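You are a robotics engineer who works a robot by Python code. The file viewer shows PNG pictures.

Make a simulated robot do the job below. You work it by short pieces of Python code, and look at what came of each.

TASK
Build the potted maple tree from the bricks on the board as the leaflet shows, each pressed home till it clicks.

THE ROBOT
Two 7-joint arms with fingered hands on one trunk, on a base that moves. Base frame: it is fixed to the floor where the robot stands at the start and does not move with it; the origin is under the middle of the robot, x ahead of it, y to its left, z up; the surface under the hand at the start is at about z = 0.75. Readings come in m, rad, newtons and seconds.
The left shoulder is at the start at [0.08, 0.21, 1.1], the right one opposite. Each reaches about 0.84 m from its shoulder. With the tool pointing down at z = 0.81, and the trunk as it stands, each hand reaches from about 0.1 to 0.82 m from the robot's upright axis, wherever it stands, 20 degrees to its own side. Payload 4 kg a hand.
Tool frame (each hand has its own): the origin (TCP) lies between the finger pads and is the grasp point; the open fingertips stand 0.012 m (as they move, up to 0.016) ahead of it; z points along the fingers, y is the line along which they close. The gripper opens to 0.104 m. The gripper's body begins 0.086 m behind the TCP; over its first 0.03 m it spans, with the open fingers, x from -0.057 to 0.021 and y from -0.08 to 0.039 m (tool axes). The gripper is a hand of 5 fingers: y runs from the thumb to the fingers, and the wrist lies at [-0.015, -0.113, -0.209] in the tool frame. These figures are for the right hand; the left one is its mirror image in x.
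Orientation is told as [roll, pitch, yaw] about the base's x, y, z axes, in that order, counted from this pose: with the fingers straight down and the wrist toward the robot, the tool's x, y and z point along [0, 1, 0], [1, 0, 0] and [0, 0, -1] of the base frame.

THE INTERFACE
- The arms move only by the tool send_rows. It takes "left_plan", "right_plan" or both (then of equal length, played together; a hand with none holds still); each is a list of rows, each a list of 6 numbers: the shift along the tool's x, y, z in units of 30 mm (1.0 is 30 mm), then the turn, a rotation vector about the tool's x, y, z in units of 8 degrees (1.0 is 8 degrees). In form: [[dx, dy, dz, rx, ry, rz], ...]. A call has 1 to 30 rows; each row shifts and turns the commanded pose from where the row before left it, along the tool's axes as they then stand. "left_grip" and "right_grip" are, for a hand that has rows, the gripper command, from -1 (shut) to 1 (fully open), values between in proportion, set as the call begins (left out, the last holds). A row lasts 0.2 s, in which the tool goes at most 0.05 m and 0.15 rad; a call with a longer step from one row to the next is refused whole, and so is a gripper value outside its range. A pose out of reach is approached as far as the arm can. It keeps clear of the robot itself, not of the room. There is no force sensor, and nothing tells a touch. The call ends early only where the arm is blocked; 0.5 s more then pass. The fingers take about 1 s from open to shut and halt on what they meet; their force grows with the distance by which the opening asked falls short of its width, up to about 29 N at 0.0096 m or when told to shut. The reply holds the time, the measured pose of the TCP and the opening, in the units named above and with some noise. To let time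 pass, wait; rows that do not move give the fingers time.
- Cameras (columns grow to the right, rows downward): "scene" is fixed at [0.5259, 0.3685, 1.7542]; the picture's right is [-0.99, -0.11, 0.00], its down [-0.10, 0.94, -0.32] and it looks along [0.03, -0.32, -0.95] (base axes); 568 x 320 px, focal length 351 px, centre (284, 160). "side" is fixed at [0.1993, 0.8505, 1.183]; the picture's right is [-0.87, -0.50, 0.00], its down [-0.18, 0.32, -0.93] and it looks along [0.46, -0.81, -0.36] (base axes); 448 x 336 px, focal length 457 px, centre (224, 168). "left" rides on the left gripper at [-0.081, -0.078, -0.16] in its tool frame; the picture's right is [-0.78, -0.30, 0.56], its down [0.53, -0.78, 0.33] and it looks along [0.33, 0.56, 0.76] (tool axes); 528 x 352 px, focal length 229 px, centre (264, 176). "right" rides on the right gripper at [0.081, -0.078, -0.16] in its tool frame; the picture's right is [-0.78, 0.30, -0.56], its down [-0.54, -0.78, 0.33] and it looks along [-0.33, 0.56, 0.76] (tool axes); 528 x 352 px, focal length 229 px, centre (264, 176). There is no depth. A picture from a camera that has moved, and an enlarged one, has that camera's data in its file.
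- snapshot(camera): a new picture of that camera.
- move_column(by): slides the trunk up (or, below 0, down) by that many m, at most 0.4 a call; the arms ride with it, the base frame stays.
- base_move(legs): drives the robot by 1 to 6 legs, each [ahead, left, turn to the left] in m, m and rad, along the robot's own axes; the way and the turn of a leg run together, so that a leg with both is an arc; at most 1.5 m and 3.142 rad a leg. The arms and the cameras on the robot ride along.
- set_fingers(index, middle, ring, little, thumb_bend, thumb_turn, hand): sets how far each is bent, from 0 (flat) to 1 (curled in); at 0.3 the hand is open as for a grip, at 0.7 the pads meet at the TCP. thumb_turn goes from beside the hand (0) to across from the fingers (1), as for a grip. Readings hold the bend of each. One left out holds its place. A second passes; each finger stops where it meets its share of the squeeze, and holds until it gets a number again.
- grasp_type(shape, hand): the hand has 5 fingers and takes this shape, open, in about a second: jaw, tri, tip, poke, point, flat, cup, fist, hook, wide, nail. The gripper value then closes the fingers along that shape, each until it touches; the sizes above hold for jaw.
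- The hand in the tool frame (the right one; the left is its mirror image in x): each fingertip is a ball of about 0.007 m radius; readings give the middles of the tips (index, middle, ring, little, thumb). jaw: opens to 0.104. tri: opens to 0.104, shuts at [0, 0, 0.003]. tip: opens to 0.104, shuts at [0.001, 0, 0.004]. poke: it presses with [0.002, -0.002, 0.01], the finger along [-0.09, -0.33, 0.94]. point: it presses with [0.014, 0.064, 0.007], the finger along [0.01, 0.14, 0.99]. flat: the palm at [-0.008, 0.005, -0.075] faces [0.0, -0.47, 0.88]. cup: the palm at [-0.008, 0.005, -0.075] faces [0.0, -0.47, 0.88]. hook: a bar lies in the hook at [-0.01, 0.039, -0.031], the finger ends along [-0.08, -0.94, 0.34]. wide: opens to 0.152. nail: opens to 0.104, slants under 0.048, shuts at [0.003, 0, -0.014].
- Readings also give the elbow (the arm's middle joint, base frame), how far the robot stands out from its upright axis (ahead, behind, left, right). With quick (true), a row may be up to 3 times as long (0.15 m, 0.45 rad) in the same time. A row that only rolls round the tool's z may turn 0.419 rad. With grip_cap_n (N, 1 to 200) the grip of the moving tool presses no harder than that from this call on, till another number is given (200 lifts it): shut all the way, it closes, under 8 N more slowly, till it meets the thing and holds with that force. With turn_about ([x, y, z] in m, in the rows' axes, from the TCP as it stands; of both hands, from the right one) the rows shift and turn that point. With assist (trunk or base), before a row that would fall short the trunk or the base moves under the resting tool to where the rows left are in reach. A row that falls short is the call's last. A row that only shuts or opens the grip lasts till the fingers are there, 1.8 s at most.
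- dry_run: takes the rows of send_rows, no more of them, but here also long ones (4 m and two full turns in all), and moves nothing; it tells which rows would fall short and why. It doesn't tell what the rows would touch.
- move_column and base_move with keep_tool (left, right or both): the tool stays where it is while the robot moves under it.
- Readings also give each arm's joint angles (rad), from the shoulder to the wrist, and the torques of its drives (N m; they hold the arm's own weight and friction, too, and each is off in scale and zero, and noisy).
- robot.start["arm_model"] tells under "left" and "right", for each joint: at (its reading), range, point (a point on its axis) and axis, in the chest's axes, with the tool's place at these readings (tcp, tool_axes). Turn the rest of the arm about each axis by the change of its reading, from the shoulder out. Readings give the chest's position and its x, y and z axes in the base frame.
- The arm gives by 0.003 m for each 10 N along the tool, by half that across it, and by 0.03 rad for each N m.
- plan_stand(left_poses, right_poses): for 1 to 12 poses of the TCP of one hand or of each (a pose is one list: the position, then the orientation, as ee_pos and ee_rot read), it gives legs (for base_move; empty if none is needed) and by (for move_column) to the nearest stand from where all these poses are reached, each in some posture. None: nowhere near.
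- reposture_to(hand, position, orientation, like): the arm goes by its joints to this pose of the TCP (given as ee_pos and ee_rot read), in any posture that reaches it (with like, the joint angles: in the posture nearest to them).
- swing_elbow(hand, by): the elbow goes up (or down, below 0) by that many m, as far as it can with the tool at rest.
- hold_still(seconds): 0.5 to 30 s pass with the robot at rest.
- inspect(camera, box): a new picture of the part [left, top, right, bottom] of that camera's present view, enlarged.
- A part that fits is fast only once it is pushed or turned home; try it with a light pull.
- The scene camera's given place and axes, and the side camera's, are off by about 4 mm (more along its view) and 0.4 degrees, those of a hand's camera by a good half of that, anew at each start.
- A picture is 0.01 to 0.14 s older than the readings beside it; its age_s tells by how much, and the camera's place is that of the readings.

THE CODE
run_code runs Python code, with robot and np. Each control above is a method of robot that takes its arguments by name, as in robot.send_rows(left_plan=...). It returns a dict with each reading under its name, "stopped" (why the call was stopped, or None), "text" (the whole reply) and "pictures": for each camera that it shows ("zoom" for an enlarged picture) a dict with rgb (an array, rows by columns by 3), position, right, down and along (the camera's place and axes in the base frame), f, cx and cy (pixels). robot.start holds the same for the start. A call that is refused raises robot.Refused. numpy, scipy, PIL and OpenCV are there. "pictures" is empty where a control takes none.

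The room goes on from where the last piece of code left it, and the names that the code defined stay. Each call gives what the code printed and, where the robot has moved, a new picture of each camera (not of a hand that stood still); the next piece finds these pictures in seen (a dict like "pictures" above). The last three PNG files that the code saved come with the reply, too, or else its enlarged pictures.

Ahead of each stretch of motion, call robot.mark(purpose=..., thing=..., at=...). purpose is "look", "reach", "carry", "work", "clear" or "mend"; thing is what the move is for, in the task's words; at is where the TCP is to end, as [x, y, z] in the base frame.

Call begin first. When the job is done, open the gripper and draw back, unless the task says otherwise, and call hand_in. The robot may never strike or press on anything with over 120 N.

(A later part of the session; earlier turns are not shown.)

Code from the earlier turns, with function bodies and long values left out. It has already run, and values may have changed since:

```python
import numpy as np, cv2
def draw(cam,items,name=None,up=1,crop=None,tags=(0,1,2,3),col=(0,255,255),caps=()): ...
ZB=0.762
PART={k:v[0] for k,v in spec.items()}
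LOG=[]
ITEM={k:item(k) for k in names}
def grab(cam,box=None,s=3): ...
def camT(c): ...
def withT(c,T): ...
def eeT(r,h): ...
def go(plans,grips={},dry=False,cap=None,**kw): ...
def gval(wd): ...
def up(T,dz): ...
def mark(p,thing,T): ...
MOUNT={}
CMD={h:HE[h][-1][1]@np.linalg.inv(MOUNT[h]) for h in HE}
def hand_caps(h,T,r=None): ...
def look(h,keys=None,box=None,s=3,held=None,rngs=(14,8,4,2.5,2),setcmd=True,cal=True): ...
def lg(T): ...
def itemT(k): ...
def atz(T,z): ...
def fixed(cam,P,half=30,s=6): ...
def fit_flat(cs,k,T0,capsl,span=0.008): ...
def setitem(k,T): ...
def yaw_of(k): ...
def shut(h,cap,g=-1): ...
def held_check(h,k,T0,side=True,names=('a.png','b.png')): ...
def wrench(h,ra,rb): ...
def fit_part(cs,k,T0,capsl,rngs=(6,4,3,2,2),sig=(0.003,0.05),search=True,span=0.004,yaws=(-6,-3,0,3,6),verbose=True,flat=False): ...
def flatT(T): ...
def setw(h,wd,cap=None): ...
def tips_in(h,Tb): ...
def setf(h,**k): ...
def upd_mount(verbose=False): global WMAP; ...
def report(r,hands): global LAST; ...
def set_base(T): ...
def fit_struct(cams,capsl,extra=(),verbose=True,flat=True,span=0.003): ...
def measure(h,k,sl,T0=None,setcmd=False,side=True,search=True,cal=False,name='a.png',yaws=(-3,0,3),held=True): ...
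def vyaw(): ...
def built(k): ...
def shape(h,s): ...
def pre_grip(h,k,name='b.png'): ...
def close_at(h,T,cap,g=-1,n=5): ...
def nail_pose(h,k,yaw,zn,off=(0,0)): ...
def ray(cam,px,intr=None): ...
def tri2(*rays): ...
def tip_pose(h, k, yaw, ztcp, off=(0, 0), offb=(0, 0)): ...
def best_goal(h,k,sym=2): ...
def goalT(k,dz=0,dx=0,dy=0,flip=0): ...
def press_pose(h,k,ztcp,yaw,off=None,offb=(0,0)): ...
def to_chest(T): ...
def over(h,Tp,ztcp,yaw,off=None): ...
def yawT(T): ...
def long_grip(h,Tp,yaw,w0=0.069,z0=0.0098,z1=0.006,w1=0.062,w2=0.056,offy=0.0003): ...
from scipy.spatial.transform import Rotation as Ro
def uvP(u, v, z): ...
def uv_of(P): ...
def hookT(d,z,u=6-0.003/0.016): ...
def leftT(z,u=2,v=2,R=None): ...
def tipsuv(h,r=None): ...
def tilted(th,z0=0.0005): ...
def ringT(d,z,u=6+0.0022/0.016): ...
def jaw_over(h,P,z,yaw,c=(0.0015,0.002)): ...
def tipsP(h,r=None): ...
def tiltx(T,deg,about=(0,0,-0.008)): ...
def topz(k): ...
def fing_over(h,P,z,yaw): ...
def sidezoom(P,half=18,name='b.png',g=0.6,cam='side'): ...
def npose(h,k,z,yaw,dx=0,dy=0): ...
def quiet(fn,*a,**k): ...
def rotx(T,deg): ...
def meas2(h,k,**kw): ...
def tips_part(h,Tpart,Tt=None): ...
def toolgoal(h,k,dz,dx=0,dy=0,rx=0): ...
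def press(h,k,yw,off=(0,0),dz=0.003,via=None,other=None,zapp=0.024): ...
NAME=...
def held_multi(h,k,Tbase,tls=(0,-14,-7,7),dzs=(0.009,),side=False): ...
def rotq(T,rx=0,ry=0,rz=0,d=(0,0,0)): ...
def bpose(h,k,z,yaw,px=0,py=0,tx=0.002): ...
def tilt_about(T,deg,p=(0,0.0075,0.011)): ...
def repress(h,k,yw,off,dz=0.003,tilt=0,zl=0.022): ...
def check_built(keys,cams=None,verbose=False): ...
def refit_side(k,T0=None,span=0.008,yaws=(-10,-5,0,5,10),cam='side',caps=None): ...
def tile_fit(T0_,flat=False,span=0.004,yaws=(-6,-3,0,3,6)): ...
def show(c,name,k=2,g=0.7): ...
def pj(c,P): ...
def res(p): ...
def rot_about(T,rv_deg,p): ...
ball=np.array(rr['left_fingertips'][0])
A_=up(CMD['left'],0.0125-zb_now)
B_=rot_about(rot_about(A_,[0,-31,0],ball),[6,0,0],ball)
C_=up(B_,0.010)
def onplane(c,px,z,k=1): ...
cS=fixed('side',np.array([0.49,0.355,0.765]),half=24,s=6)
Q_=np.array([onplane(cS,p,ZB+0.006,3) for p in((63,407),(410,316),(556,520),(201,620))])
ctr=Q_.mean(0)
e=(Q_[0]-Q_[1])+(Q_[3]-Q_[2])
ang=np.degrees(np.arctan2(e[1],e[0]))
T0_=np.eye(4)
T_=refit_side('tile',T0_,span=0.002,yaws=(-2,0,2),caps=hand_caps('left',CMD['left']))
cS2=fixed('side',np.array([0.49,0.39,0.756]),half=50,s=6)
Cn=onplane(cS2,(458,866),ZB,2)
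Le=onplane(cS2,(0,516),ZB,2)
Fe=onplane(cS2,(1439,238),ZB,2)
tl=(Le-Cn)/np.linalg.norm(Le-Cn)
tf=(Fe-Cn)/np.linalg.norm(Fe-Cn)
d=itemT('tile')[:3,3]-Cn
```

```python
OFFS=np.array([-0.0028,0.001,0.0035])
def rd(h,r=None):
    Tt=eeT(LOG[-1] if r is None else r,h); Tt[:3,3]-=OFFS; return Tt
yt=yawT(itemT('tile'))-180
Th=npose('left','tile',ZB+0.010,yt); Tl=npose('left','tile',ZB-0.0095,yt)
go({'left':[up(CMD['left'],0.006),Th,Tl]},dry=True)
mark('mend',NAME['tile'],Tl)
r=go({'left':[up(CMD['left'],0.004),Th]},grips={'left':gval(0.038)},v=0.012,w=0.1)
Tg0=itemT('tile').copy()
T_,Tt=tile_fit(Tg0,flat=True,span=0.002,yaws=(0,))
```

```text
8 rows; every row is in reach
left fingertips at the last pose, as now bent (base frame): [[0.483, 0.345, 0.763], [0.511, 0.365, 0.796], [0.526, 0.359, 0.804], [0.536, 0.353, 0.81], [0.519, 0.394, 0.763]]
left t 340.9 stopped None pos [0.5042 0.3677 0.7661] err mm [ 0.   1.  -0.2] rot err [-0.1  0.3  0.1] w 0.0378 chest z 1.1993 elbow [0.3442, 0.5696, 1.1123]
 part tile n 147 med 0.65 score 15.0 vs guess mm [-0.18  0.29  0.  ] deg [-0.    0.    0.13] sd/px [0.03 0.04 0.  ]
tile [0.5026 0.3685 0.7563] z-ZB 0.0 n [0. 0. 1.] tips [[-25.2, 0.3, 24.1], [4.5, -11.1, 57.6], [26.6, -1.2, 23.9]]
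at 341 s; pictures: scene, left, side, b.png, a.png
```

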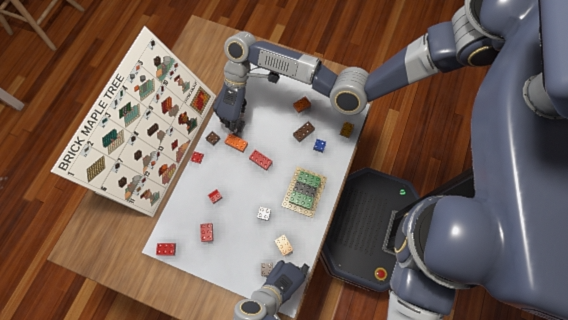

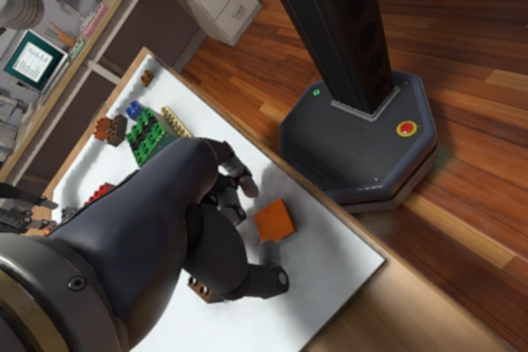

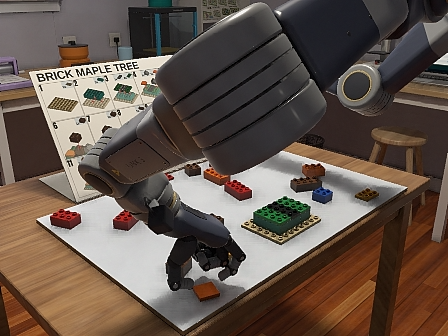

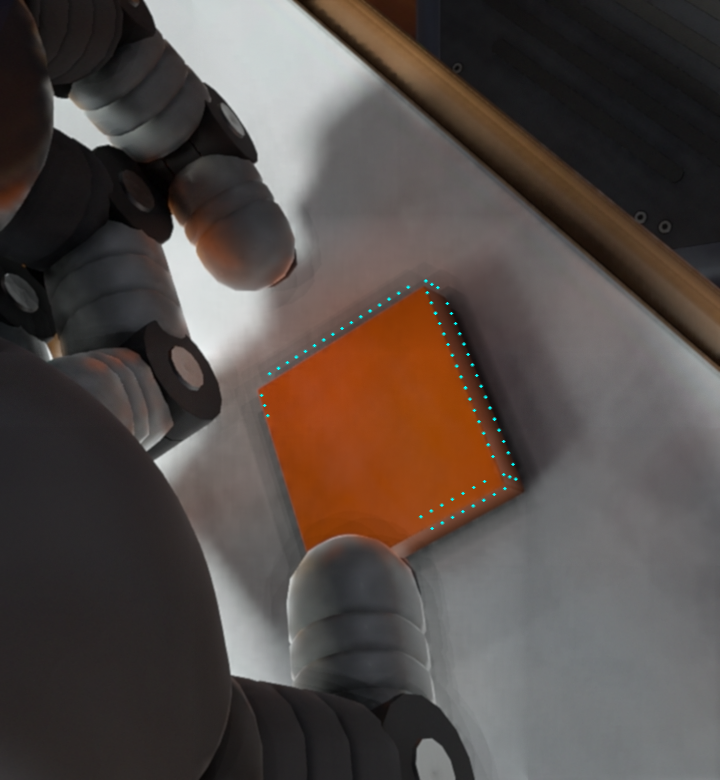

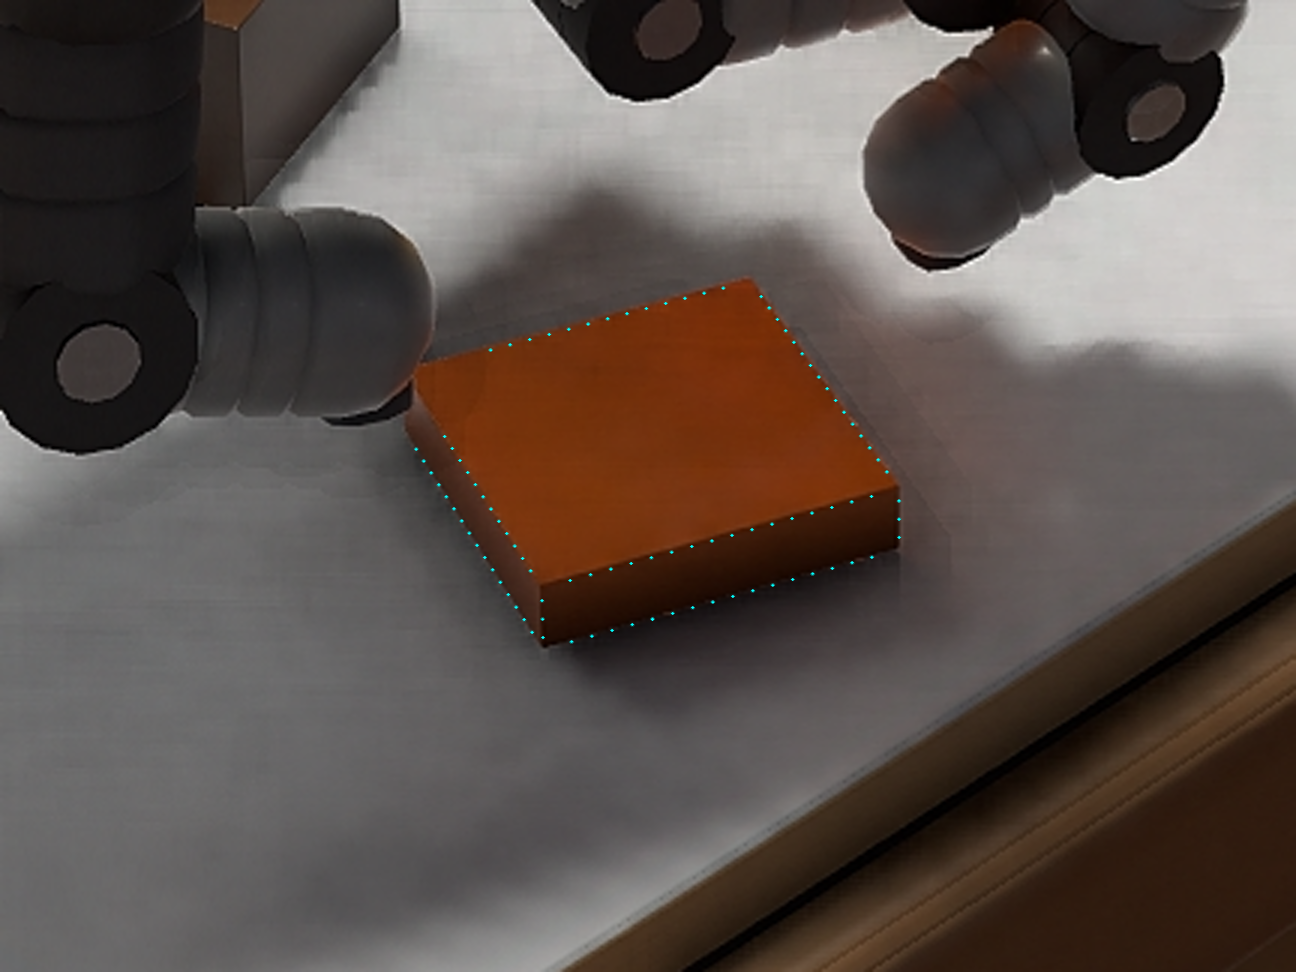

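```python
def rel_fit(h,k,T0_,flat=True,span=0.003,name='b.png'):
    rr=LOG[-1]; Tt=rd(h)
    cL=withT(grab(h,[205,150,335,280] if h=='left' else [193,150,323,280],6),Tt@MOUNT[h])
    caps=hand_caps(h,Tt,rr); it=ITEM.pop(k,None)
    try: T_=fit_part([cL],k,T0_,[caps],span=span,flat=flat,yaws=(-2,0,2))
    finally:
        if it is not None: ITEM[k]=it
    draw(cL,[(PART[k],T_[:3,:3],T_[:3,3])],name=name,up=1,caps=caps)
    I_=np.linalg.inv(Tt)@T_
    tp=np.array(rr[h+'_fingertips']); W_=(Tt[:3,:3]@tp.T).T+Tt[:3,3]
    print('in hand',np.round(I_[:3,3]*1000,1),'tips',np.round(((W_-T_[:3,3])@T_[:3,:3])*1000,1)[[0,4]].tolist())
    return T_,I_
T_,I_=rel_fit('left','tile',Tg0)
Tl=CMD['left'].copy(); Tl[:3,3]+=Tl[:3,0]*(I_[0,3]+0.002)*0.8+Tl[:3,1]*(I_[1,3]+0.0006)*0.8; Tl[2,3]=ZB-0.0098
ra=LOG[-1]
r=go({'left':[Tl]},v=0.005)
print(r['left_fingertips'],wrench('left',ra,r)[0])
T_,I_=rel_fit('left','tile',Tg0)
sidezoom(Tg0[:3,3]+[0,0.005,0.003],half=26,name='a.png',g=0.7)
```

```text
part tile n 65 med 0.48 score 15.1 vs guess mm [0.69 1.67 0.  ] deg [-0.    0.   -0.23] sd/px [0.04 0.04 0.  ]
in hand [-1.8 -1.4  9.8] tips [[-26.9, 0.1, 24.1], [24.9, -1.1, 23.9]]
left t 342.4 stopped None pos [0.505  0.3667 0.7485] err mm [ 0.3 -0.3  2. ] rot err [-0.1 -0.1  0. ] w 0.039 chest z 1.2001 elbow [0.3392, 0.566, 1.1027]
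[[-0.0024, 0.0271, -0.0141], [0.0092, -0.004, -0.0478], [0.0248, -0.0068, -0.0548], [0.0362, -0.0073, -0.0607], [-0.0006, -0.0262, -0.0142]] [ 0.4551  0.9436 -7.2133]
 part tile n 63 med 0.28 score 12.0 vs guess mm [1.09 0.96 0.  ] deg [-0.    0.   -0.14] sd/px [0.04 0.05 0.  ]
in hand [-2.3 -1.3 -7.8] tips [[-28.4, 0.0, 6.3], [24.9, -1.6, 6.4]]
at 342 s; pictures: scene, left, side, b.png, a.png
```

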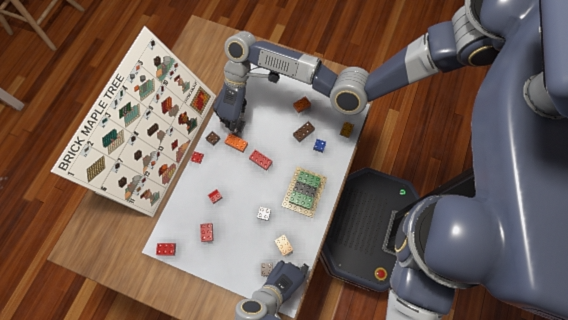

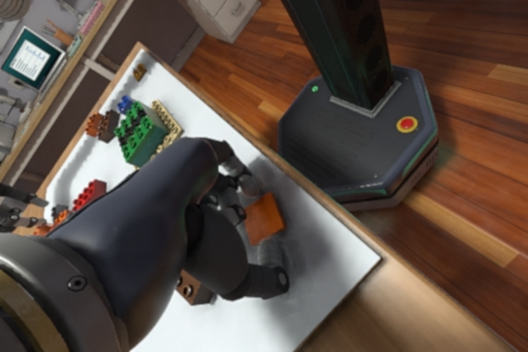

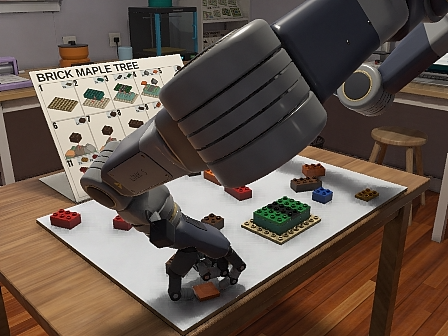

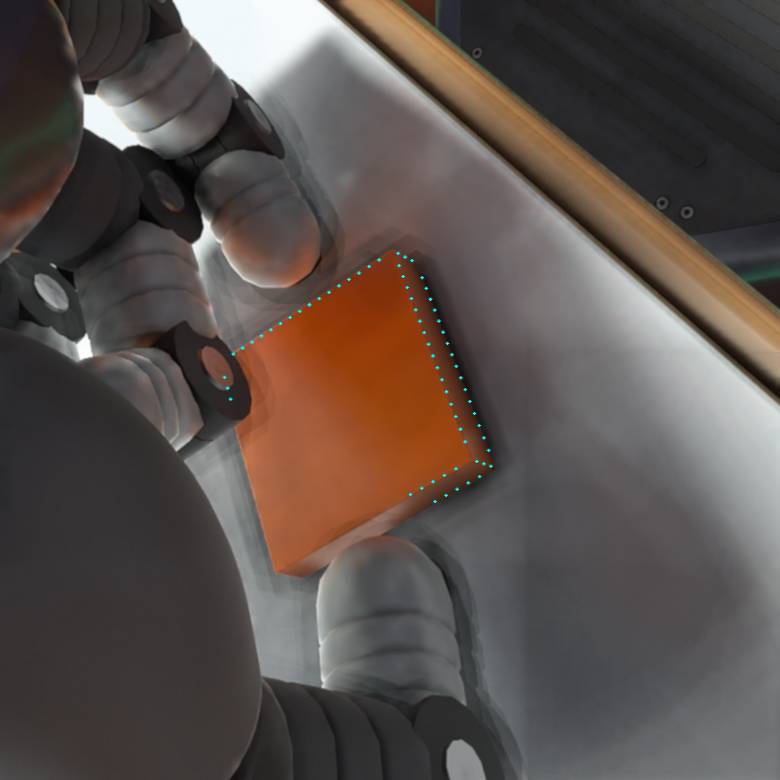

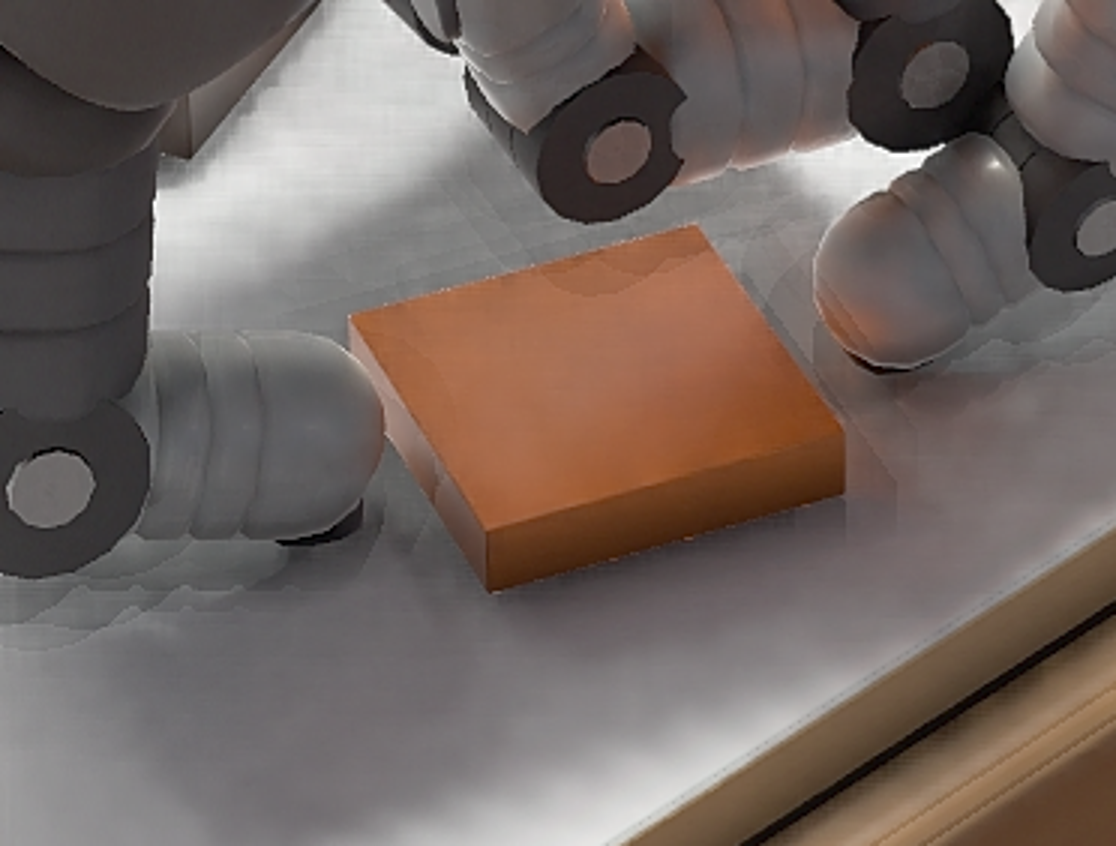

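```python
r=setw('left',0.0285,2)
r=robot.hold_still(seconds=0.6); LOG.append(r)
print(r['left_gripper_width'],r['left_fingertips'])
T_,I_=rel_fit('left','tile',Tg0)
sidezoom(Tg0[:3,3]+[0,0.005,0.003],half=26,name='a.png',g=0.7)
```

```text
left t 343.1 stopped None pos [0.5053 0.3666 0.7483] err mm [ 0.6 -0.4  1.8] rot err [-0.1 -0.1  0. ] w 0.0347 chest z 1.1999 elbow [0.3458, 0.5661, 1.1013]
[[-0.0031, 0.0248, -0.014], [0.0092, -0.0027, -0.0481], [-0.002, -0.0238, -0.0147]] [0.69, 0.94, 0.96, 0.97, 0.49, 1.0] [0.74, 9.41, 1.15, 1.29, -0.36, -0.13, 0.0]
0.0337 [[-0.002, 0.0231, -0.0149], [0.0088, -0.0026, -0.051], [0.0257, -0.0065, -0.0605], [0.0365, -0.0072, -0.0655], [-0.0018, -0.0229, -0.0165]]
 part tile n 44 med 0.11 score 11.5 vs guess mm [1.99 1.9  0.  ] deg [ 0.   -0.    0.16] sd/px [0.07 0.09 0.  ]
in hand [-2.5 -1.3 -8.6] tips [[-24.4, -0.5, 6.3], [21.6, -0.6, 8.0]]
at 344 s; pictures: scene, left, side, b.png, a.png
```

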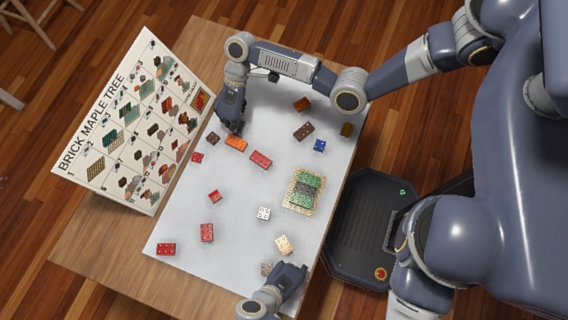

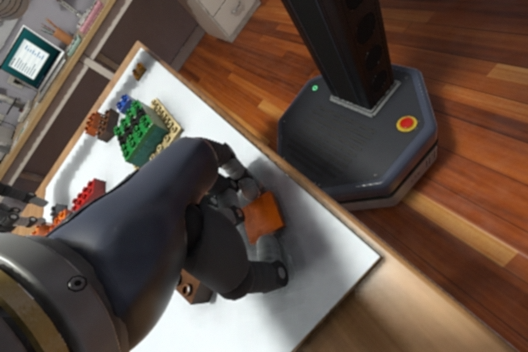

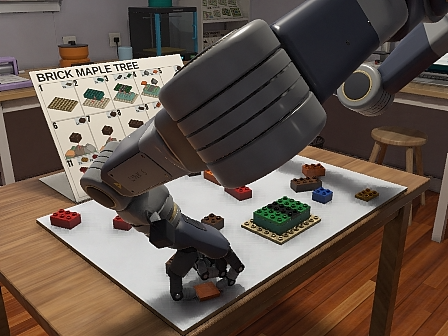

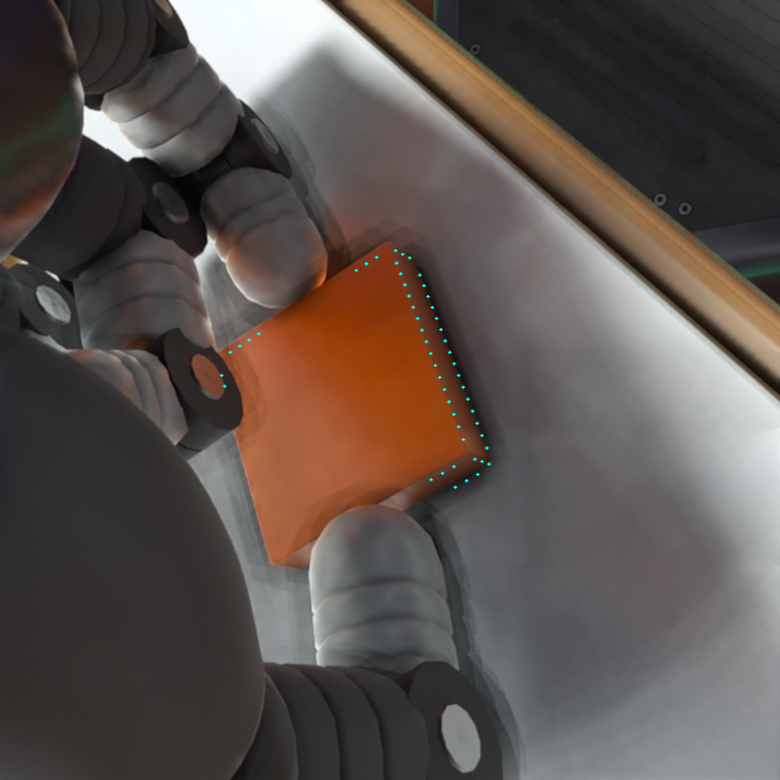

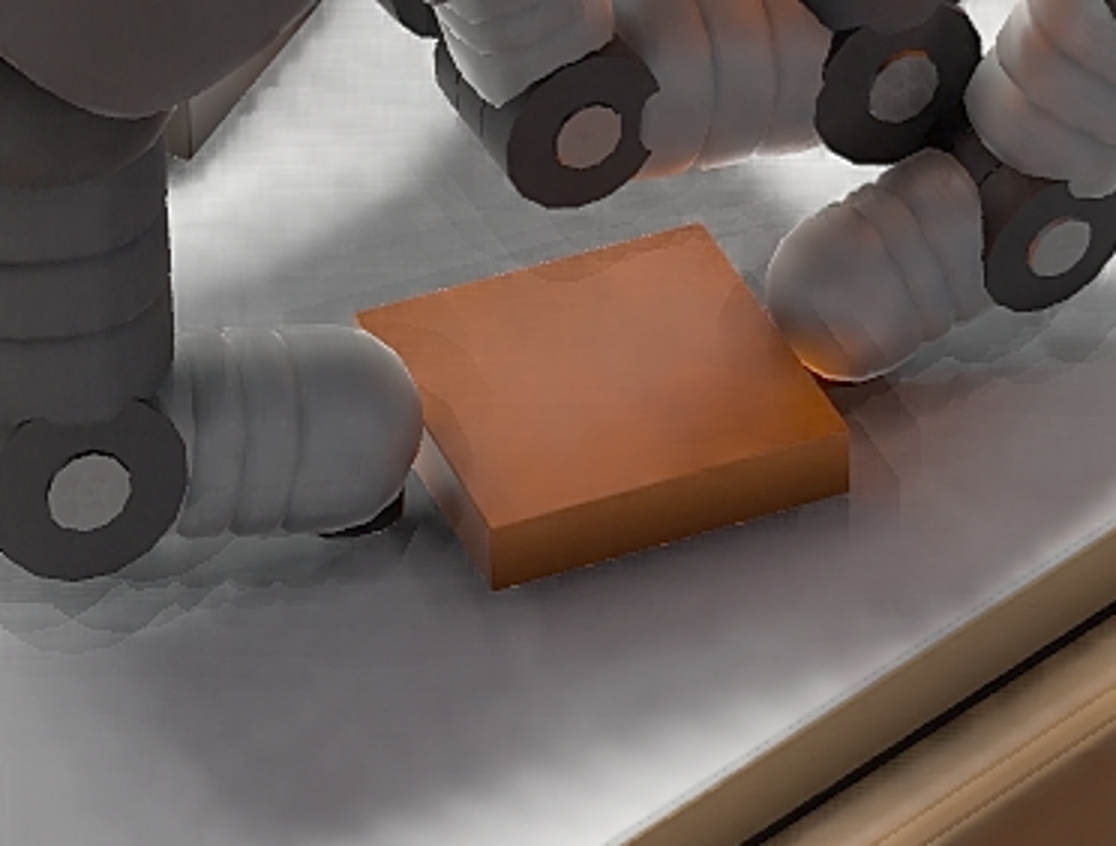

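```python
r=go({'left':[up(CMD['left'],0.0017)]},n=4)
print(r['left_gripper_width'],r['left_fingertips'])
r=robot.hold_still(seconds=0.6); LOG.append(r)
print(r['left_gripper_width'],r['left_fingertips'],r['left_ee_pos'])
sidezoom(Tg0[:3,3]+[0,0.005,0.003],half=26,name='a.png',g=0.7)
```

```text
left t 344.9 stopped None pos [0.5052 0.3672 0.7469] err mm [ 0.5  0.2 -1.3] rot err [ 0.1 -0.1  0.2] w 0.0333 chest z 1.1999 elbow [0.3394, 0.5642, 1.1027]
0.0333 [[-0.002, 0.0231, -0.0149], [0.0088, -0.0026, -0.051], [0.0257, -0.0065, -0.0605], [0.0365, -0.0072, -0.0655], [-0.0019, -0.0224, -0.0152]]
0.0305 [[-0.0013, 0.0213, -0.014], [0.0088, -0.0026, -0.051], [0.0257, -0.0065, -0.0605], [0.0365, -0.0072, -0.0655], [-0.0018, -0.0223, -0.0146]] [0.5023, 0.3681, 0.7505]
at 345 s; pictures: scene, left, side, a.png
```

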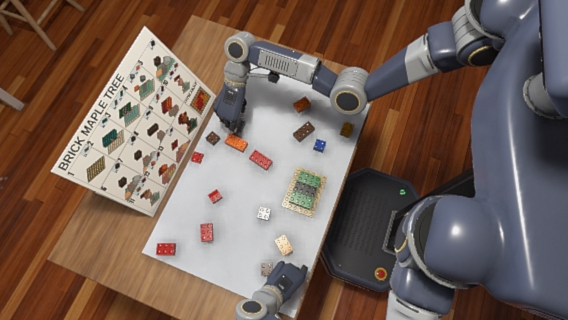

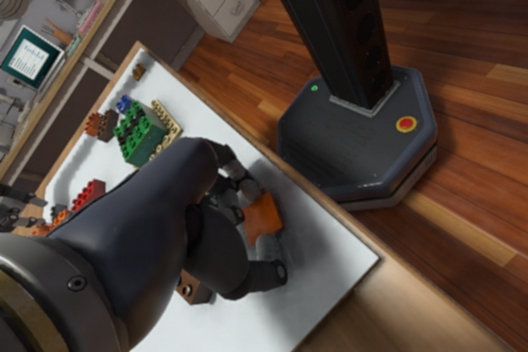

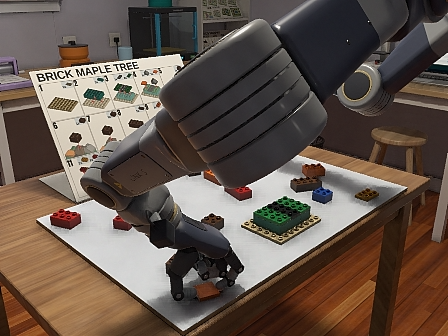

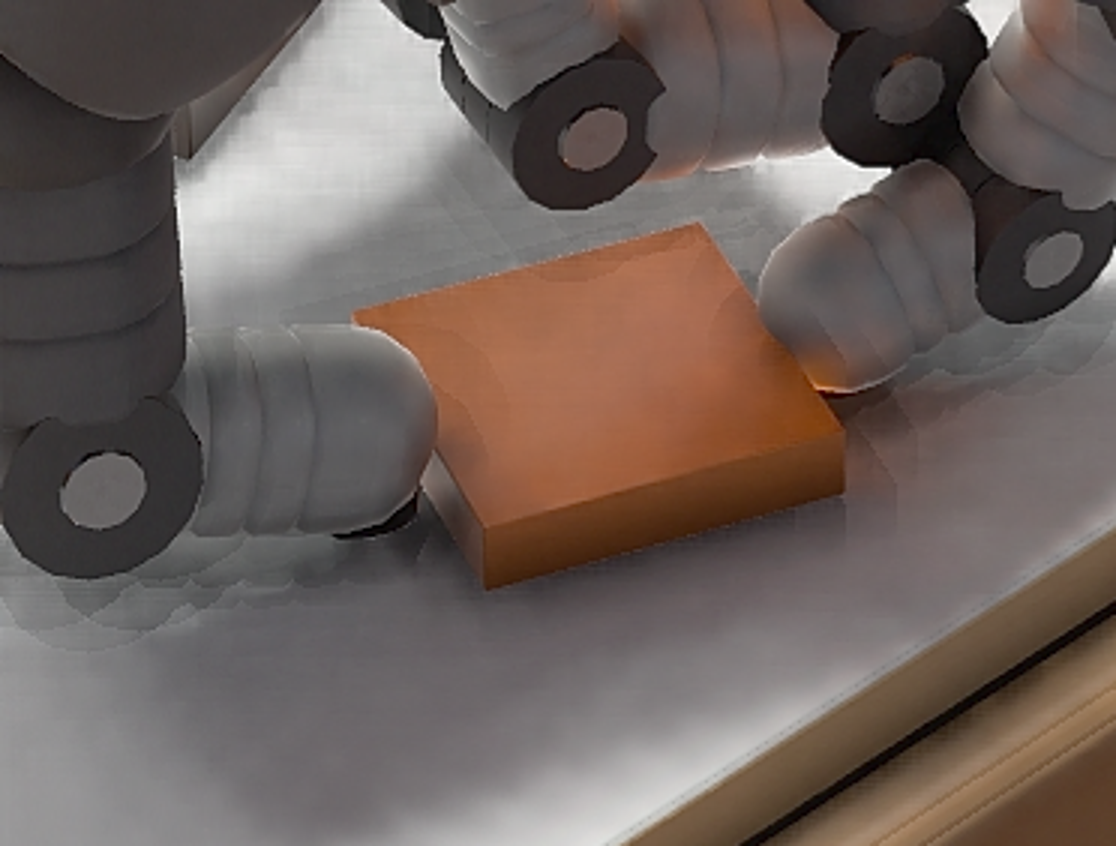

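```python
r=robot.hold_still(seconds=1.0); LOG.append(r)
print(r['left_gripper_width'],r['left_fingertips'],r['left_ee_pos'])
Tn=up(CMD['left'],0.010)
mark('carry',NAME['tile'],Tn)
r=go({'left':[Tn]},v=0.004)
print(r['left_gripper_width'],r['left_fingertips'])
sidezoom(Tg0[:3,3]+[0,0.005,0.003],half=26,name='c.png',g=0.7)
```

```text
0.0288 [[-0.002, 0.0215, -0.0151], [0.0088, -0.0026, -0.051], [0.0257, -0.0065, -0.0605], [0.0365, -0.0072, -0.0655], [-0.0024, -0.0206, -0.0158]] [0.5024, 0.3686, 0.7505]
left t 347.4 stopped None pos [0.5054 0.3672 0.7573] err mm [ 0.7  0.2 -0.9] rot err [ 0.1 -0.2  0.1] w 0.0283 chest z 1.1993 elbow [0.3401, 0.569, 1.1087]
0.0283 [[-0.0018, 0.0207, -0.0147], [0.0094, -0.0043, -0.0485], [0.0252, -0.0067, -0.0574], [0.0356, -0.0079, -0.0628], [-0.0024, -0.0206, -0.0158]]
at 347 s; pictures: scene, left, side, c.png
```

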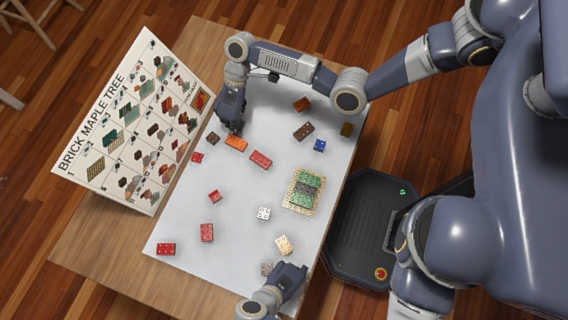

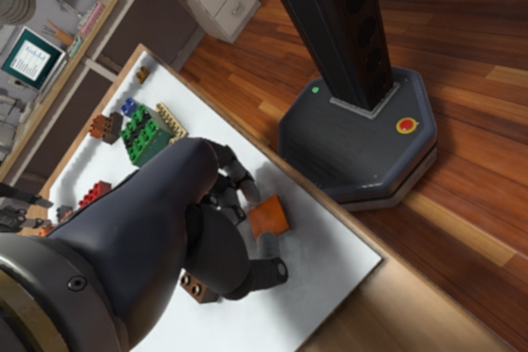

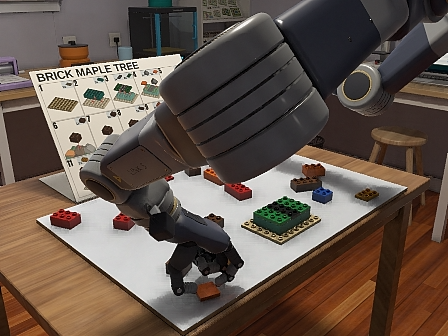

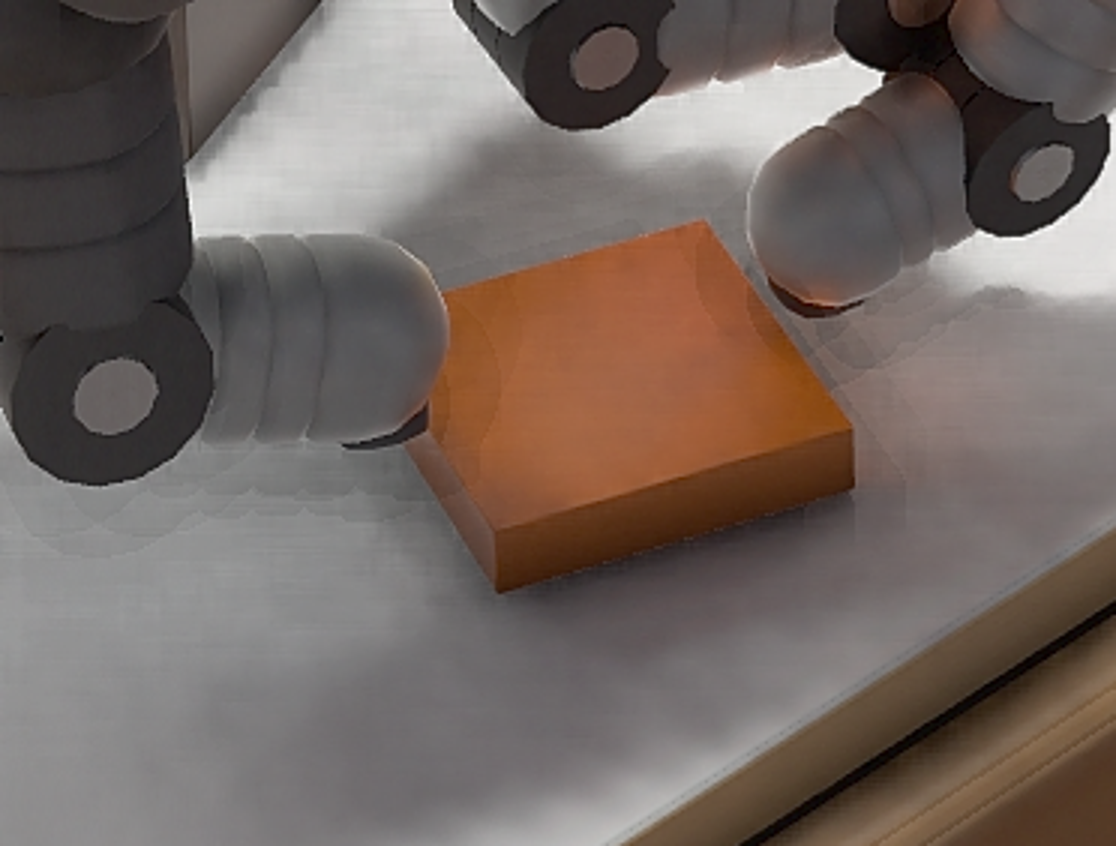

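```python
mark('mend',NAME['tile'],up(CMD['left'],-0.011))
r=setw('left',0.035,8)
T_,I_=rel_fit('left','tile',Tg0)
Tl=CMD['left'].copy(); Tl[:3,3]+=Tl[:3,0]*(I_[0,3]+0.002)*0.6+Tl[:3,1]*(I_[1,3]+0.0006)*0.6; Tl[2,3]=ZB-0.0092
r=go({'left':[Tl]},v=0.004)
r=setw('left',0.0268,3)
for i in range(4):
    r=robot.hold_still(seconds=0.6); LOG.append(r)
    print(r['left_gripper_width'],r['left_fingertips'][0],r['left_fingertips'][4],r['left_ee_pos'])
    if r['left_gripper_width']<0.0276: break
sidezoom(Tg0[:3,3]+[0,0.005,0.003],half=26,name='c.png',g=0.7)
```

```text
left t 348.0 stopped None pos [0.5057 0.3675 0.7578] err mm [ 1.   0.5 -0.4] rot err [ 0.1 -0.1  0.1] w 0.0359 chest z 1.1982 elbow [0.3391, 0.5659, 1.1139]
[[-0.0017, 0.0253, -0.0143], [0.0094, -0.0044, -0.0473], [-0.0023, -0.0248, -0.0155]] [0.68, 0.93, 0.95, 0.96, 0.48, 1.0] [0.59, 9.69, 2.01, 3.24, 0.59, -0.42, 0.04]
 part tile n 57 med 0.23 score 15.3 vs guess mm [ 0.88  0.08 -0.  ] deg [-0.    0.    0.07] sd/px [0.03 0.04 0.  ]
in hand [-2.1  0.6  1.5] tips [[-24.8, -0.4, 15.8], [25.3, 0.3, 17.1]]
left t 349.4 stopped None pos [0.5044 0.3654 0.7479] err mm [ 0.2 -1.1  0.8] rot err [-0.  -0.1  0.1] w 0.0359 chest z 1.197 elbow [0.3452, 0.5692, 1.1068]
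left t 350.1 stopped None pos [0.5047 0.3654 0.747 ] err mm [ 0.5 -1.1 -0.1] rot err [ 0.1 -0.1  0.2] w 0.0323 chest z 1.1969 elbow [0.3452, 0.5692, 1.1068]
[[-0.0021, 0.0222, -0.0156], [0.0085, -0.004, -0.0495], [-0.0013, -0.0224, -0.0165]] [0.71, 0.95, 0.97, 0.98, 0.5, 1.0] [0.87, 9.26, 1.31, 2.16, 0.04, -0.36, 0.05]
0.0297 [-0.0026, 0.0213, -0.014] [-0.0026, -0.0204, -0.0162] [0.5015, 0.3666, 0.7503]
0.0272 [-0.0026, 0.0208, -0.0154] [-0.0021, -0.0196, -0.0156] [0.5014, 0.3675, 0.7505]
at 351 s; pictures: scene, left, side, b.png, c.png
```

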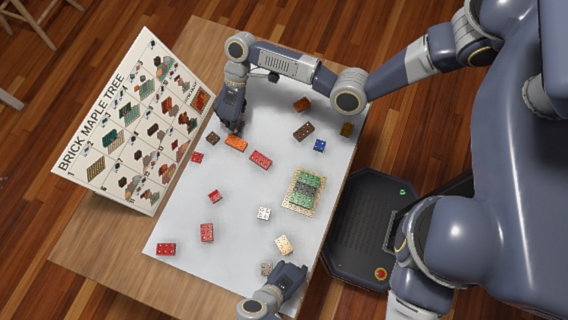

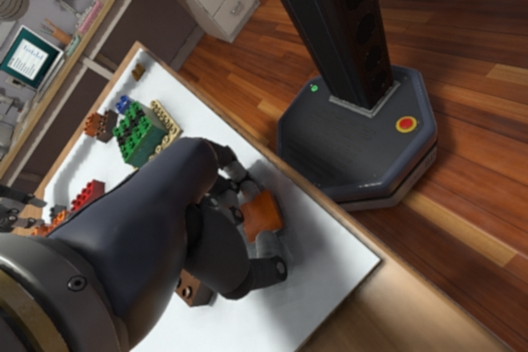

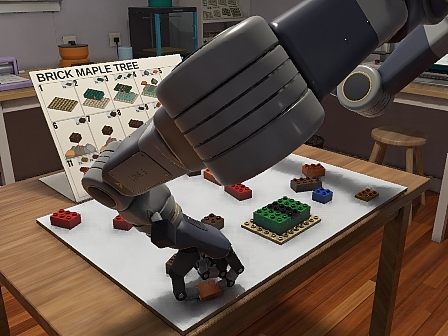

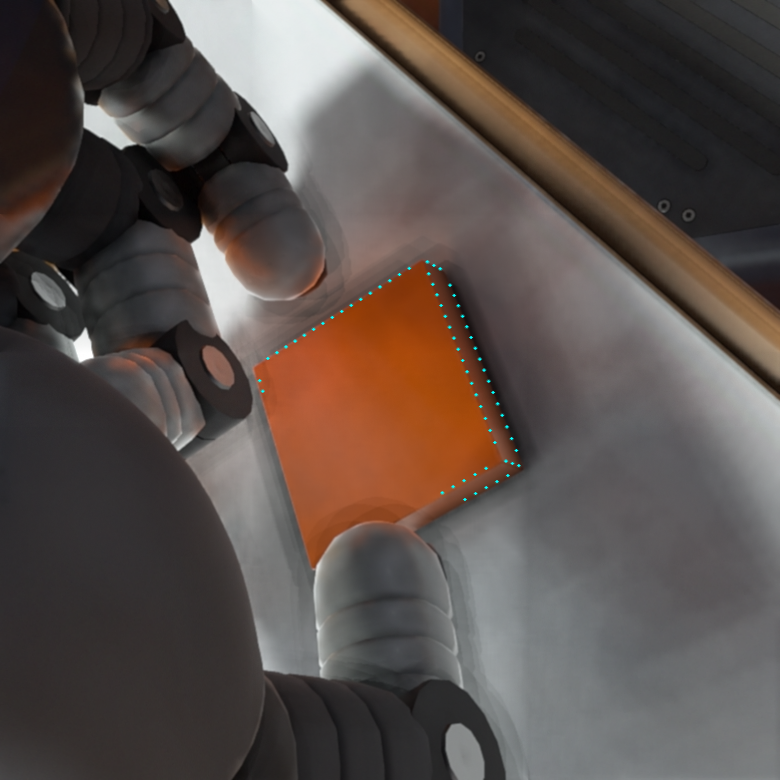

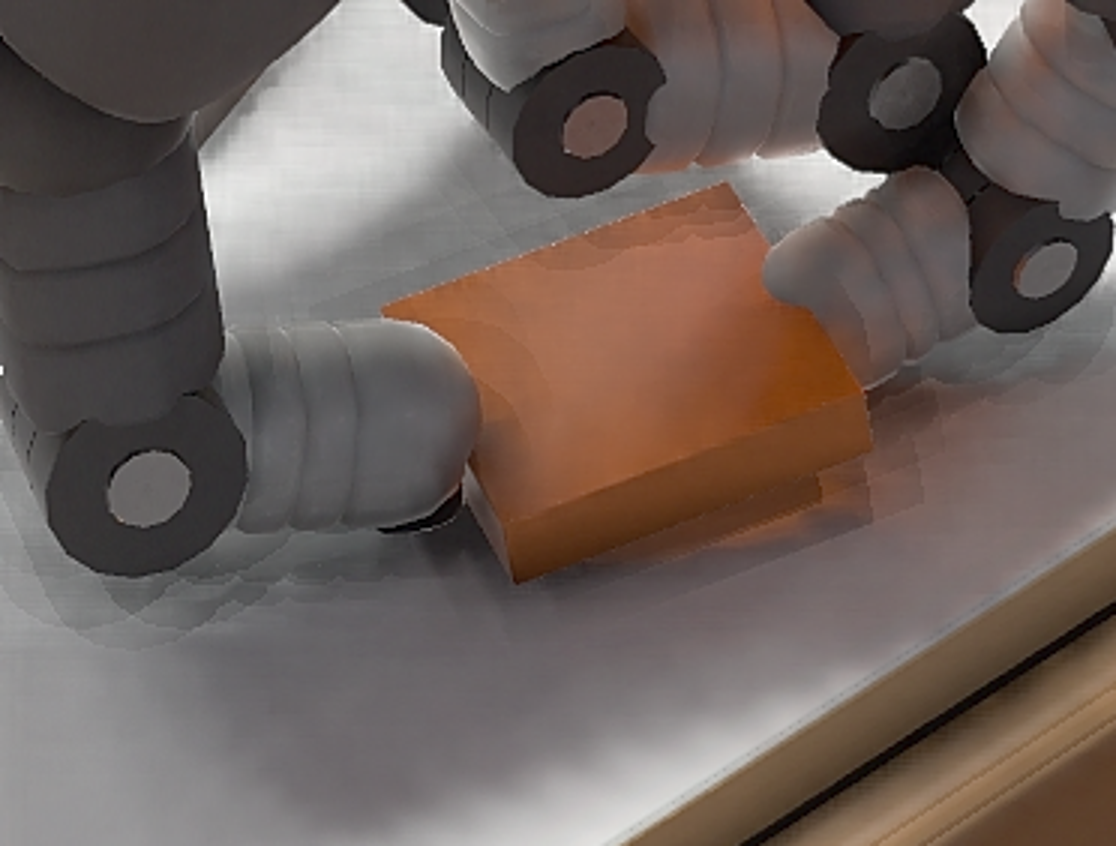

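```python
Tn=up(CMD['left'],0.011)
mark('carry',NAME['tile'],Tn)
r=go({'left':[Tn]},v=0.004)
print(r['left_gripper_width'],r['left_fingertips'])
sidezoom(Tg0[:3,3]+[0,0.005,0.008],half=26,name='c.png',g=0.7)
```

```text
left t 352.7 stopped None pos [0.504  0.3662 0.7572] err mm [-0.2 -0.3 -0.9] rot err [ 0.1 -0.2  0.1] w 0.0259 chest z 1.1977 elbow [0.3398, 0.568, 1.1115]
0.0259 [[-0.0022, 0.0198, -0.0143], [0.0086, -0.0039, -0.0495], [0.0246, -0.0074, -0.0576], [0.0363, -0.0092, -0.0625], [-0.0008, -0.0213, -0.014]]
at 353 s; pictures: scene, left, side, c.png
```

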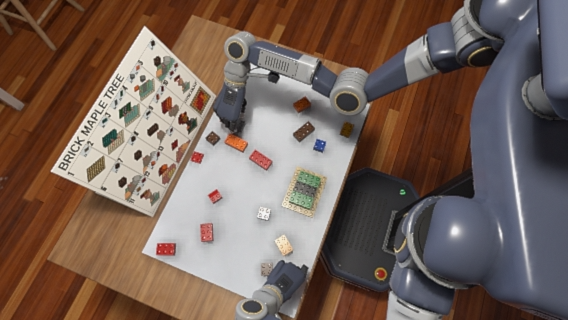

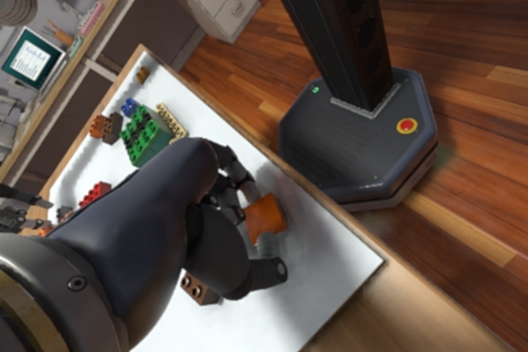

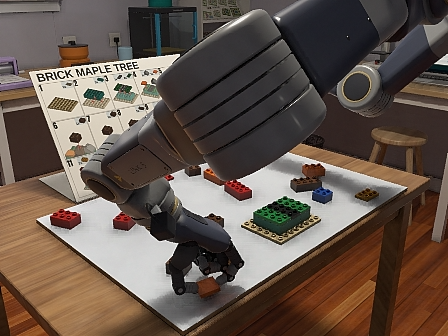

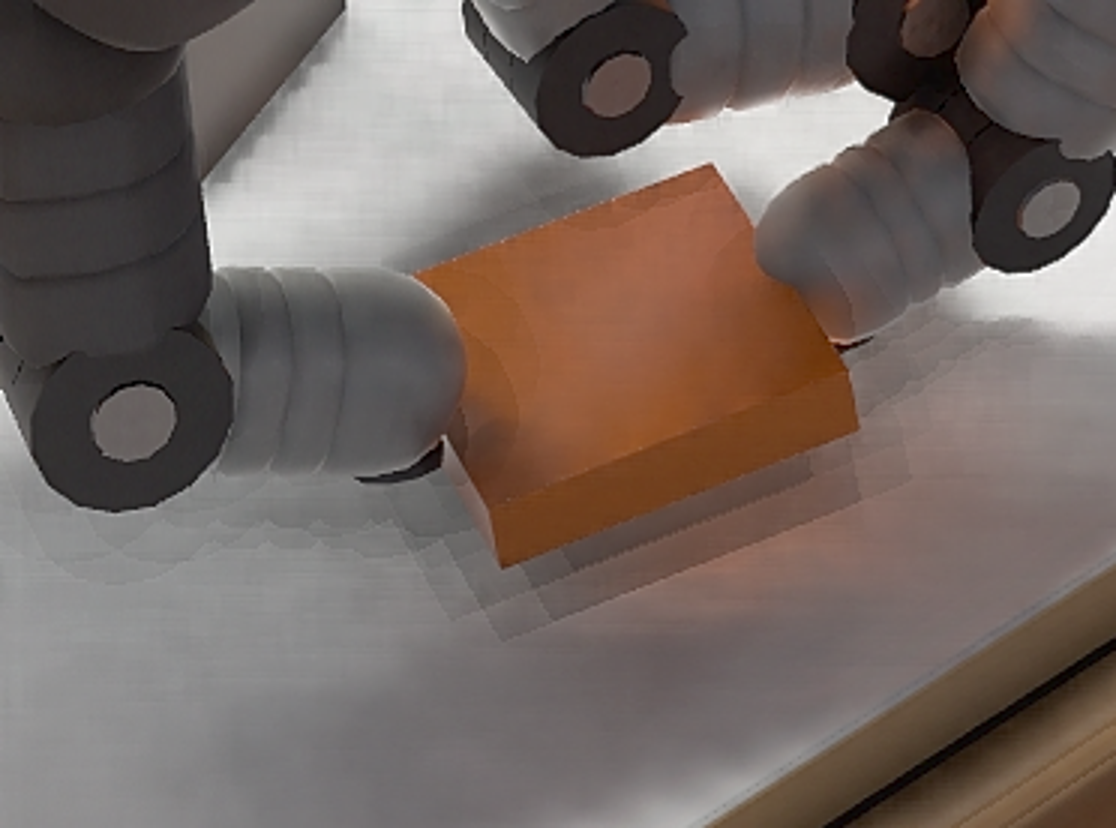

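```python
T0_=rotq(up(Tg0,0.008),0,6,0)
T1_,Tt=tile_fit(T0_,span=0.003,yaws=(0,))
r=robot.hold_still(seconds=1.5); LOG.append(r)
T2_,Tt=tile_fit(T1_,span=0.001,yaws=(0,))
print(np.round(np.linalg.inv(Tt)@T2_,4))
sidezoom(Tg0[:3,3]+[0,0.005,0.008],half=26,name='c.png',g=0.7)
```

```text
part tile n 99 med 0.22 score 15.3 vs guess mm [-1.02 -1.34 -0.51] deg [-2.36  1.74 -2.  ] sd/px [0.05 0.09 0.09]
tile [0.5018 0.3668 0.7638] z-ZB 7.5 n [0.1  0.12 0.99] tips [[-20.0, -0.6, 4.6], [-1.8, -10.5, 43.2], [20.6, -0.5, 10.8]]
 part tile n 96 med 0.25 score 14.8 vs guess mm [0.66 1.55 0.08] deg [-0.63  0.5  -0.58] sd/px [0.04 0.08 0.09]
tile [0.5025 0.3684 0.7638] z-ZB 7.6 n [0.11 0.13 0.99] tips [[-21.4, -0.9, 4.3], [-3.6, -10.5, 43.1], [19.2, -0.3, 11.0]]
[[ 0.0465 -0.9989  0.0092 -0.0021]
 [-0.984  -0.0474 -0.172  -0.0005]
 [ 0.1723 -0.001  -0.9851 -0.0064]
 [ 0.      0.      0.      1.    ]]
at 354 s; pictures: scene, side, b.png, a.png, c.png
```

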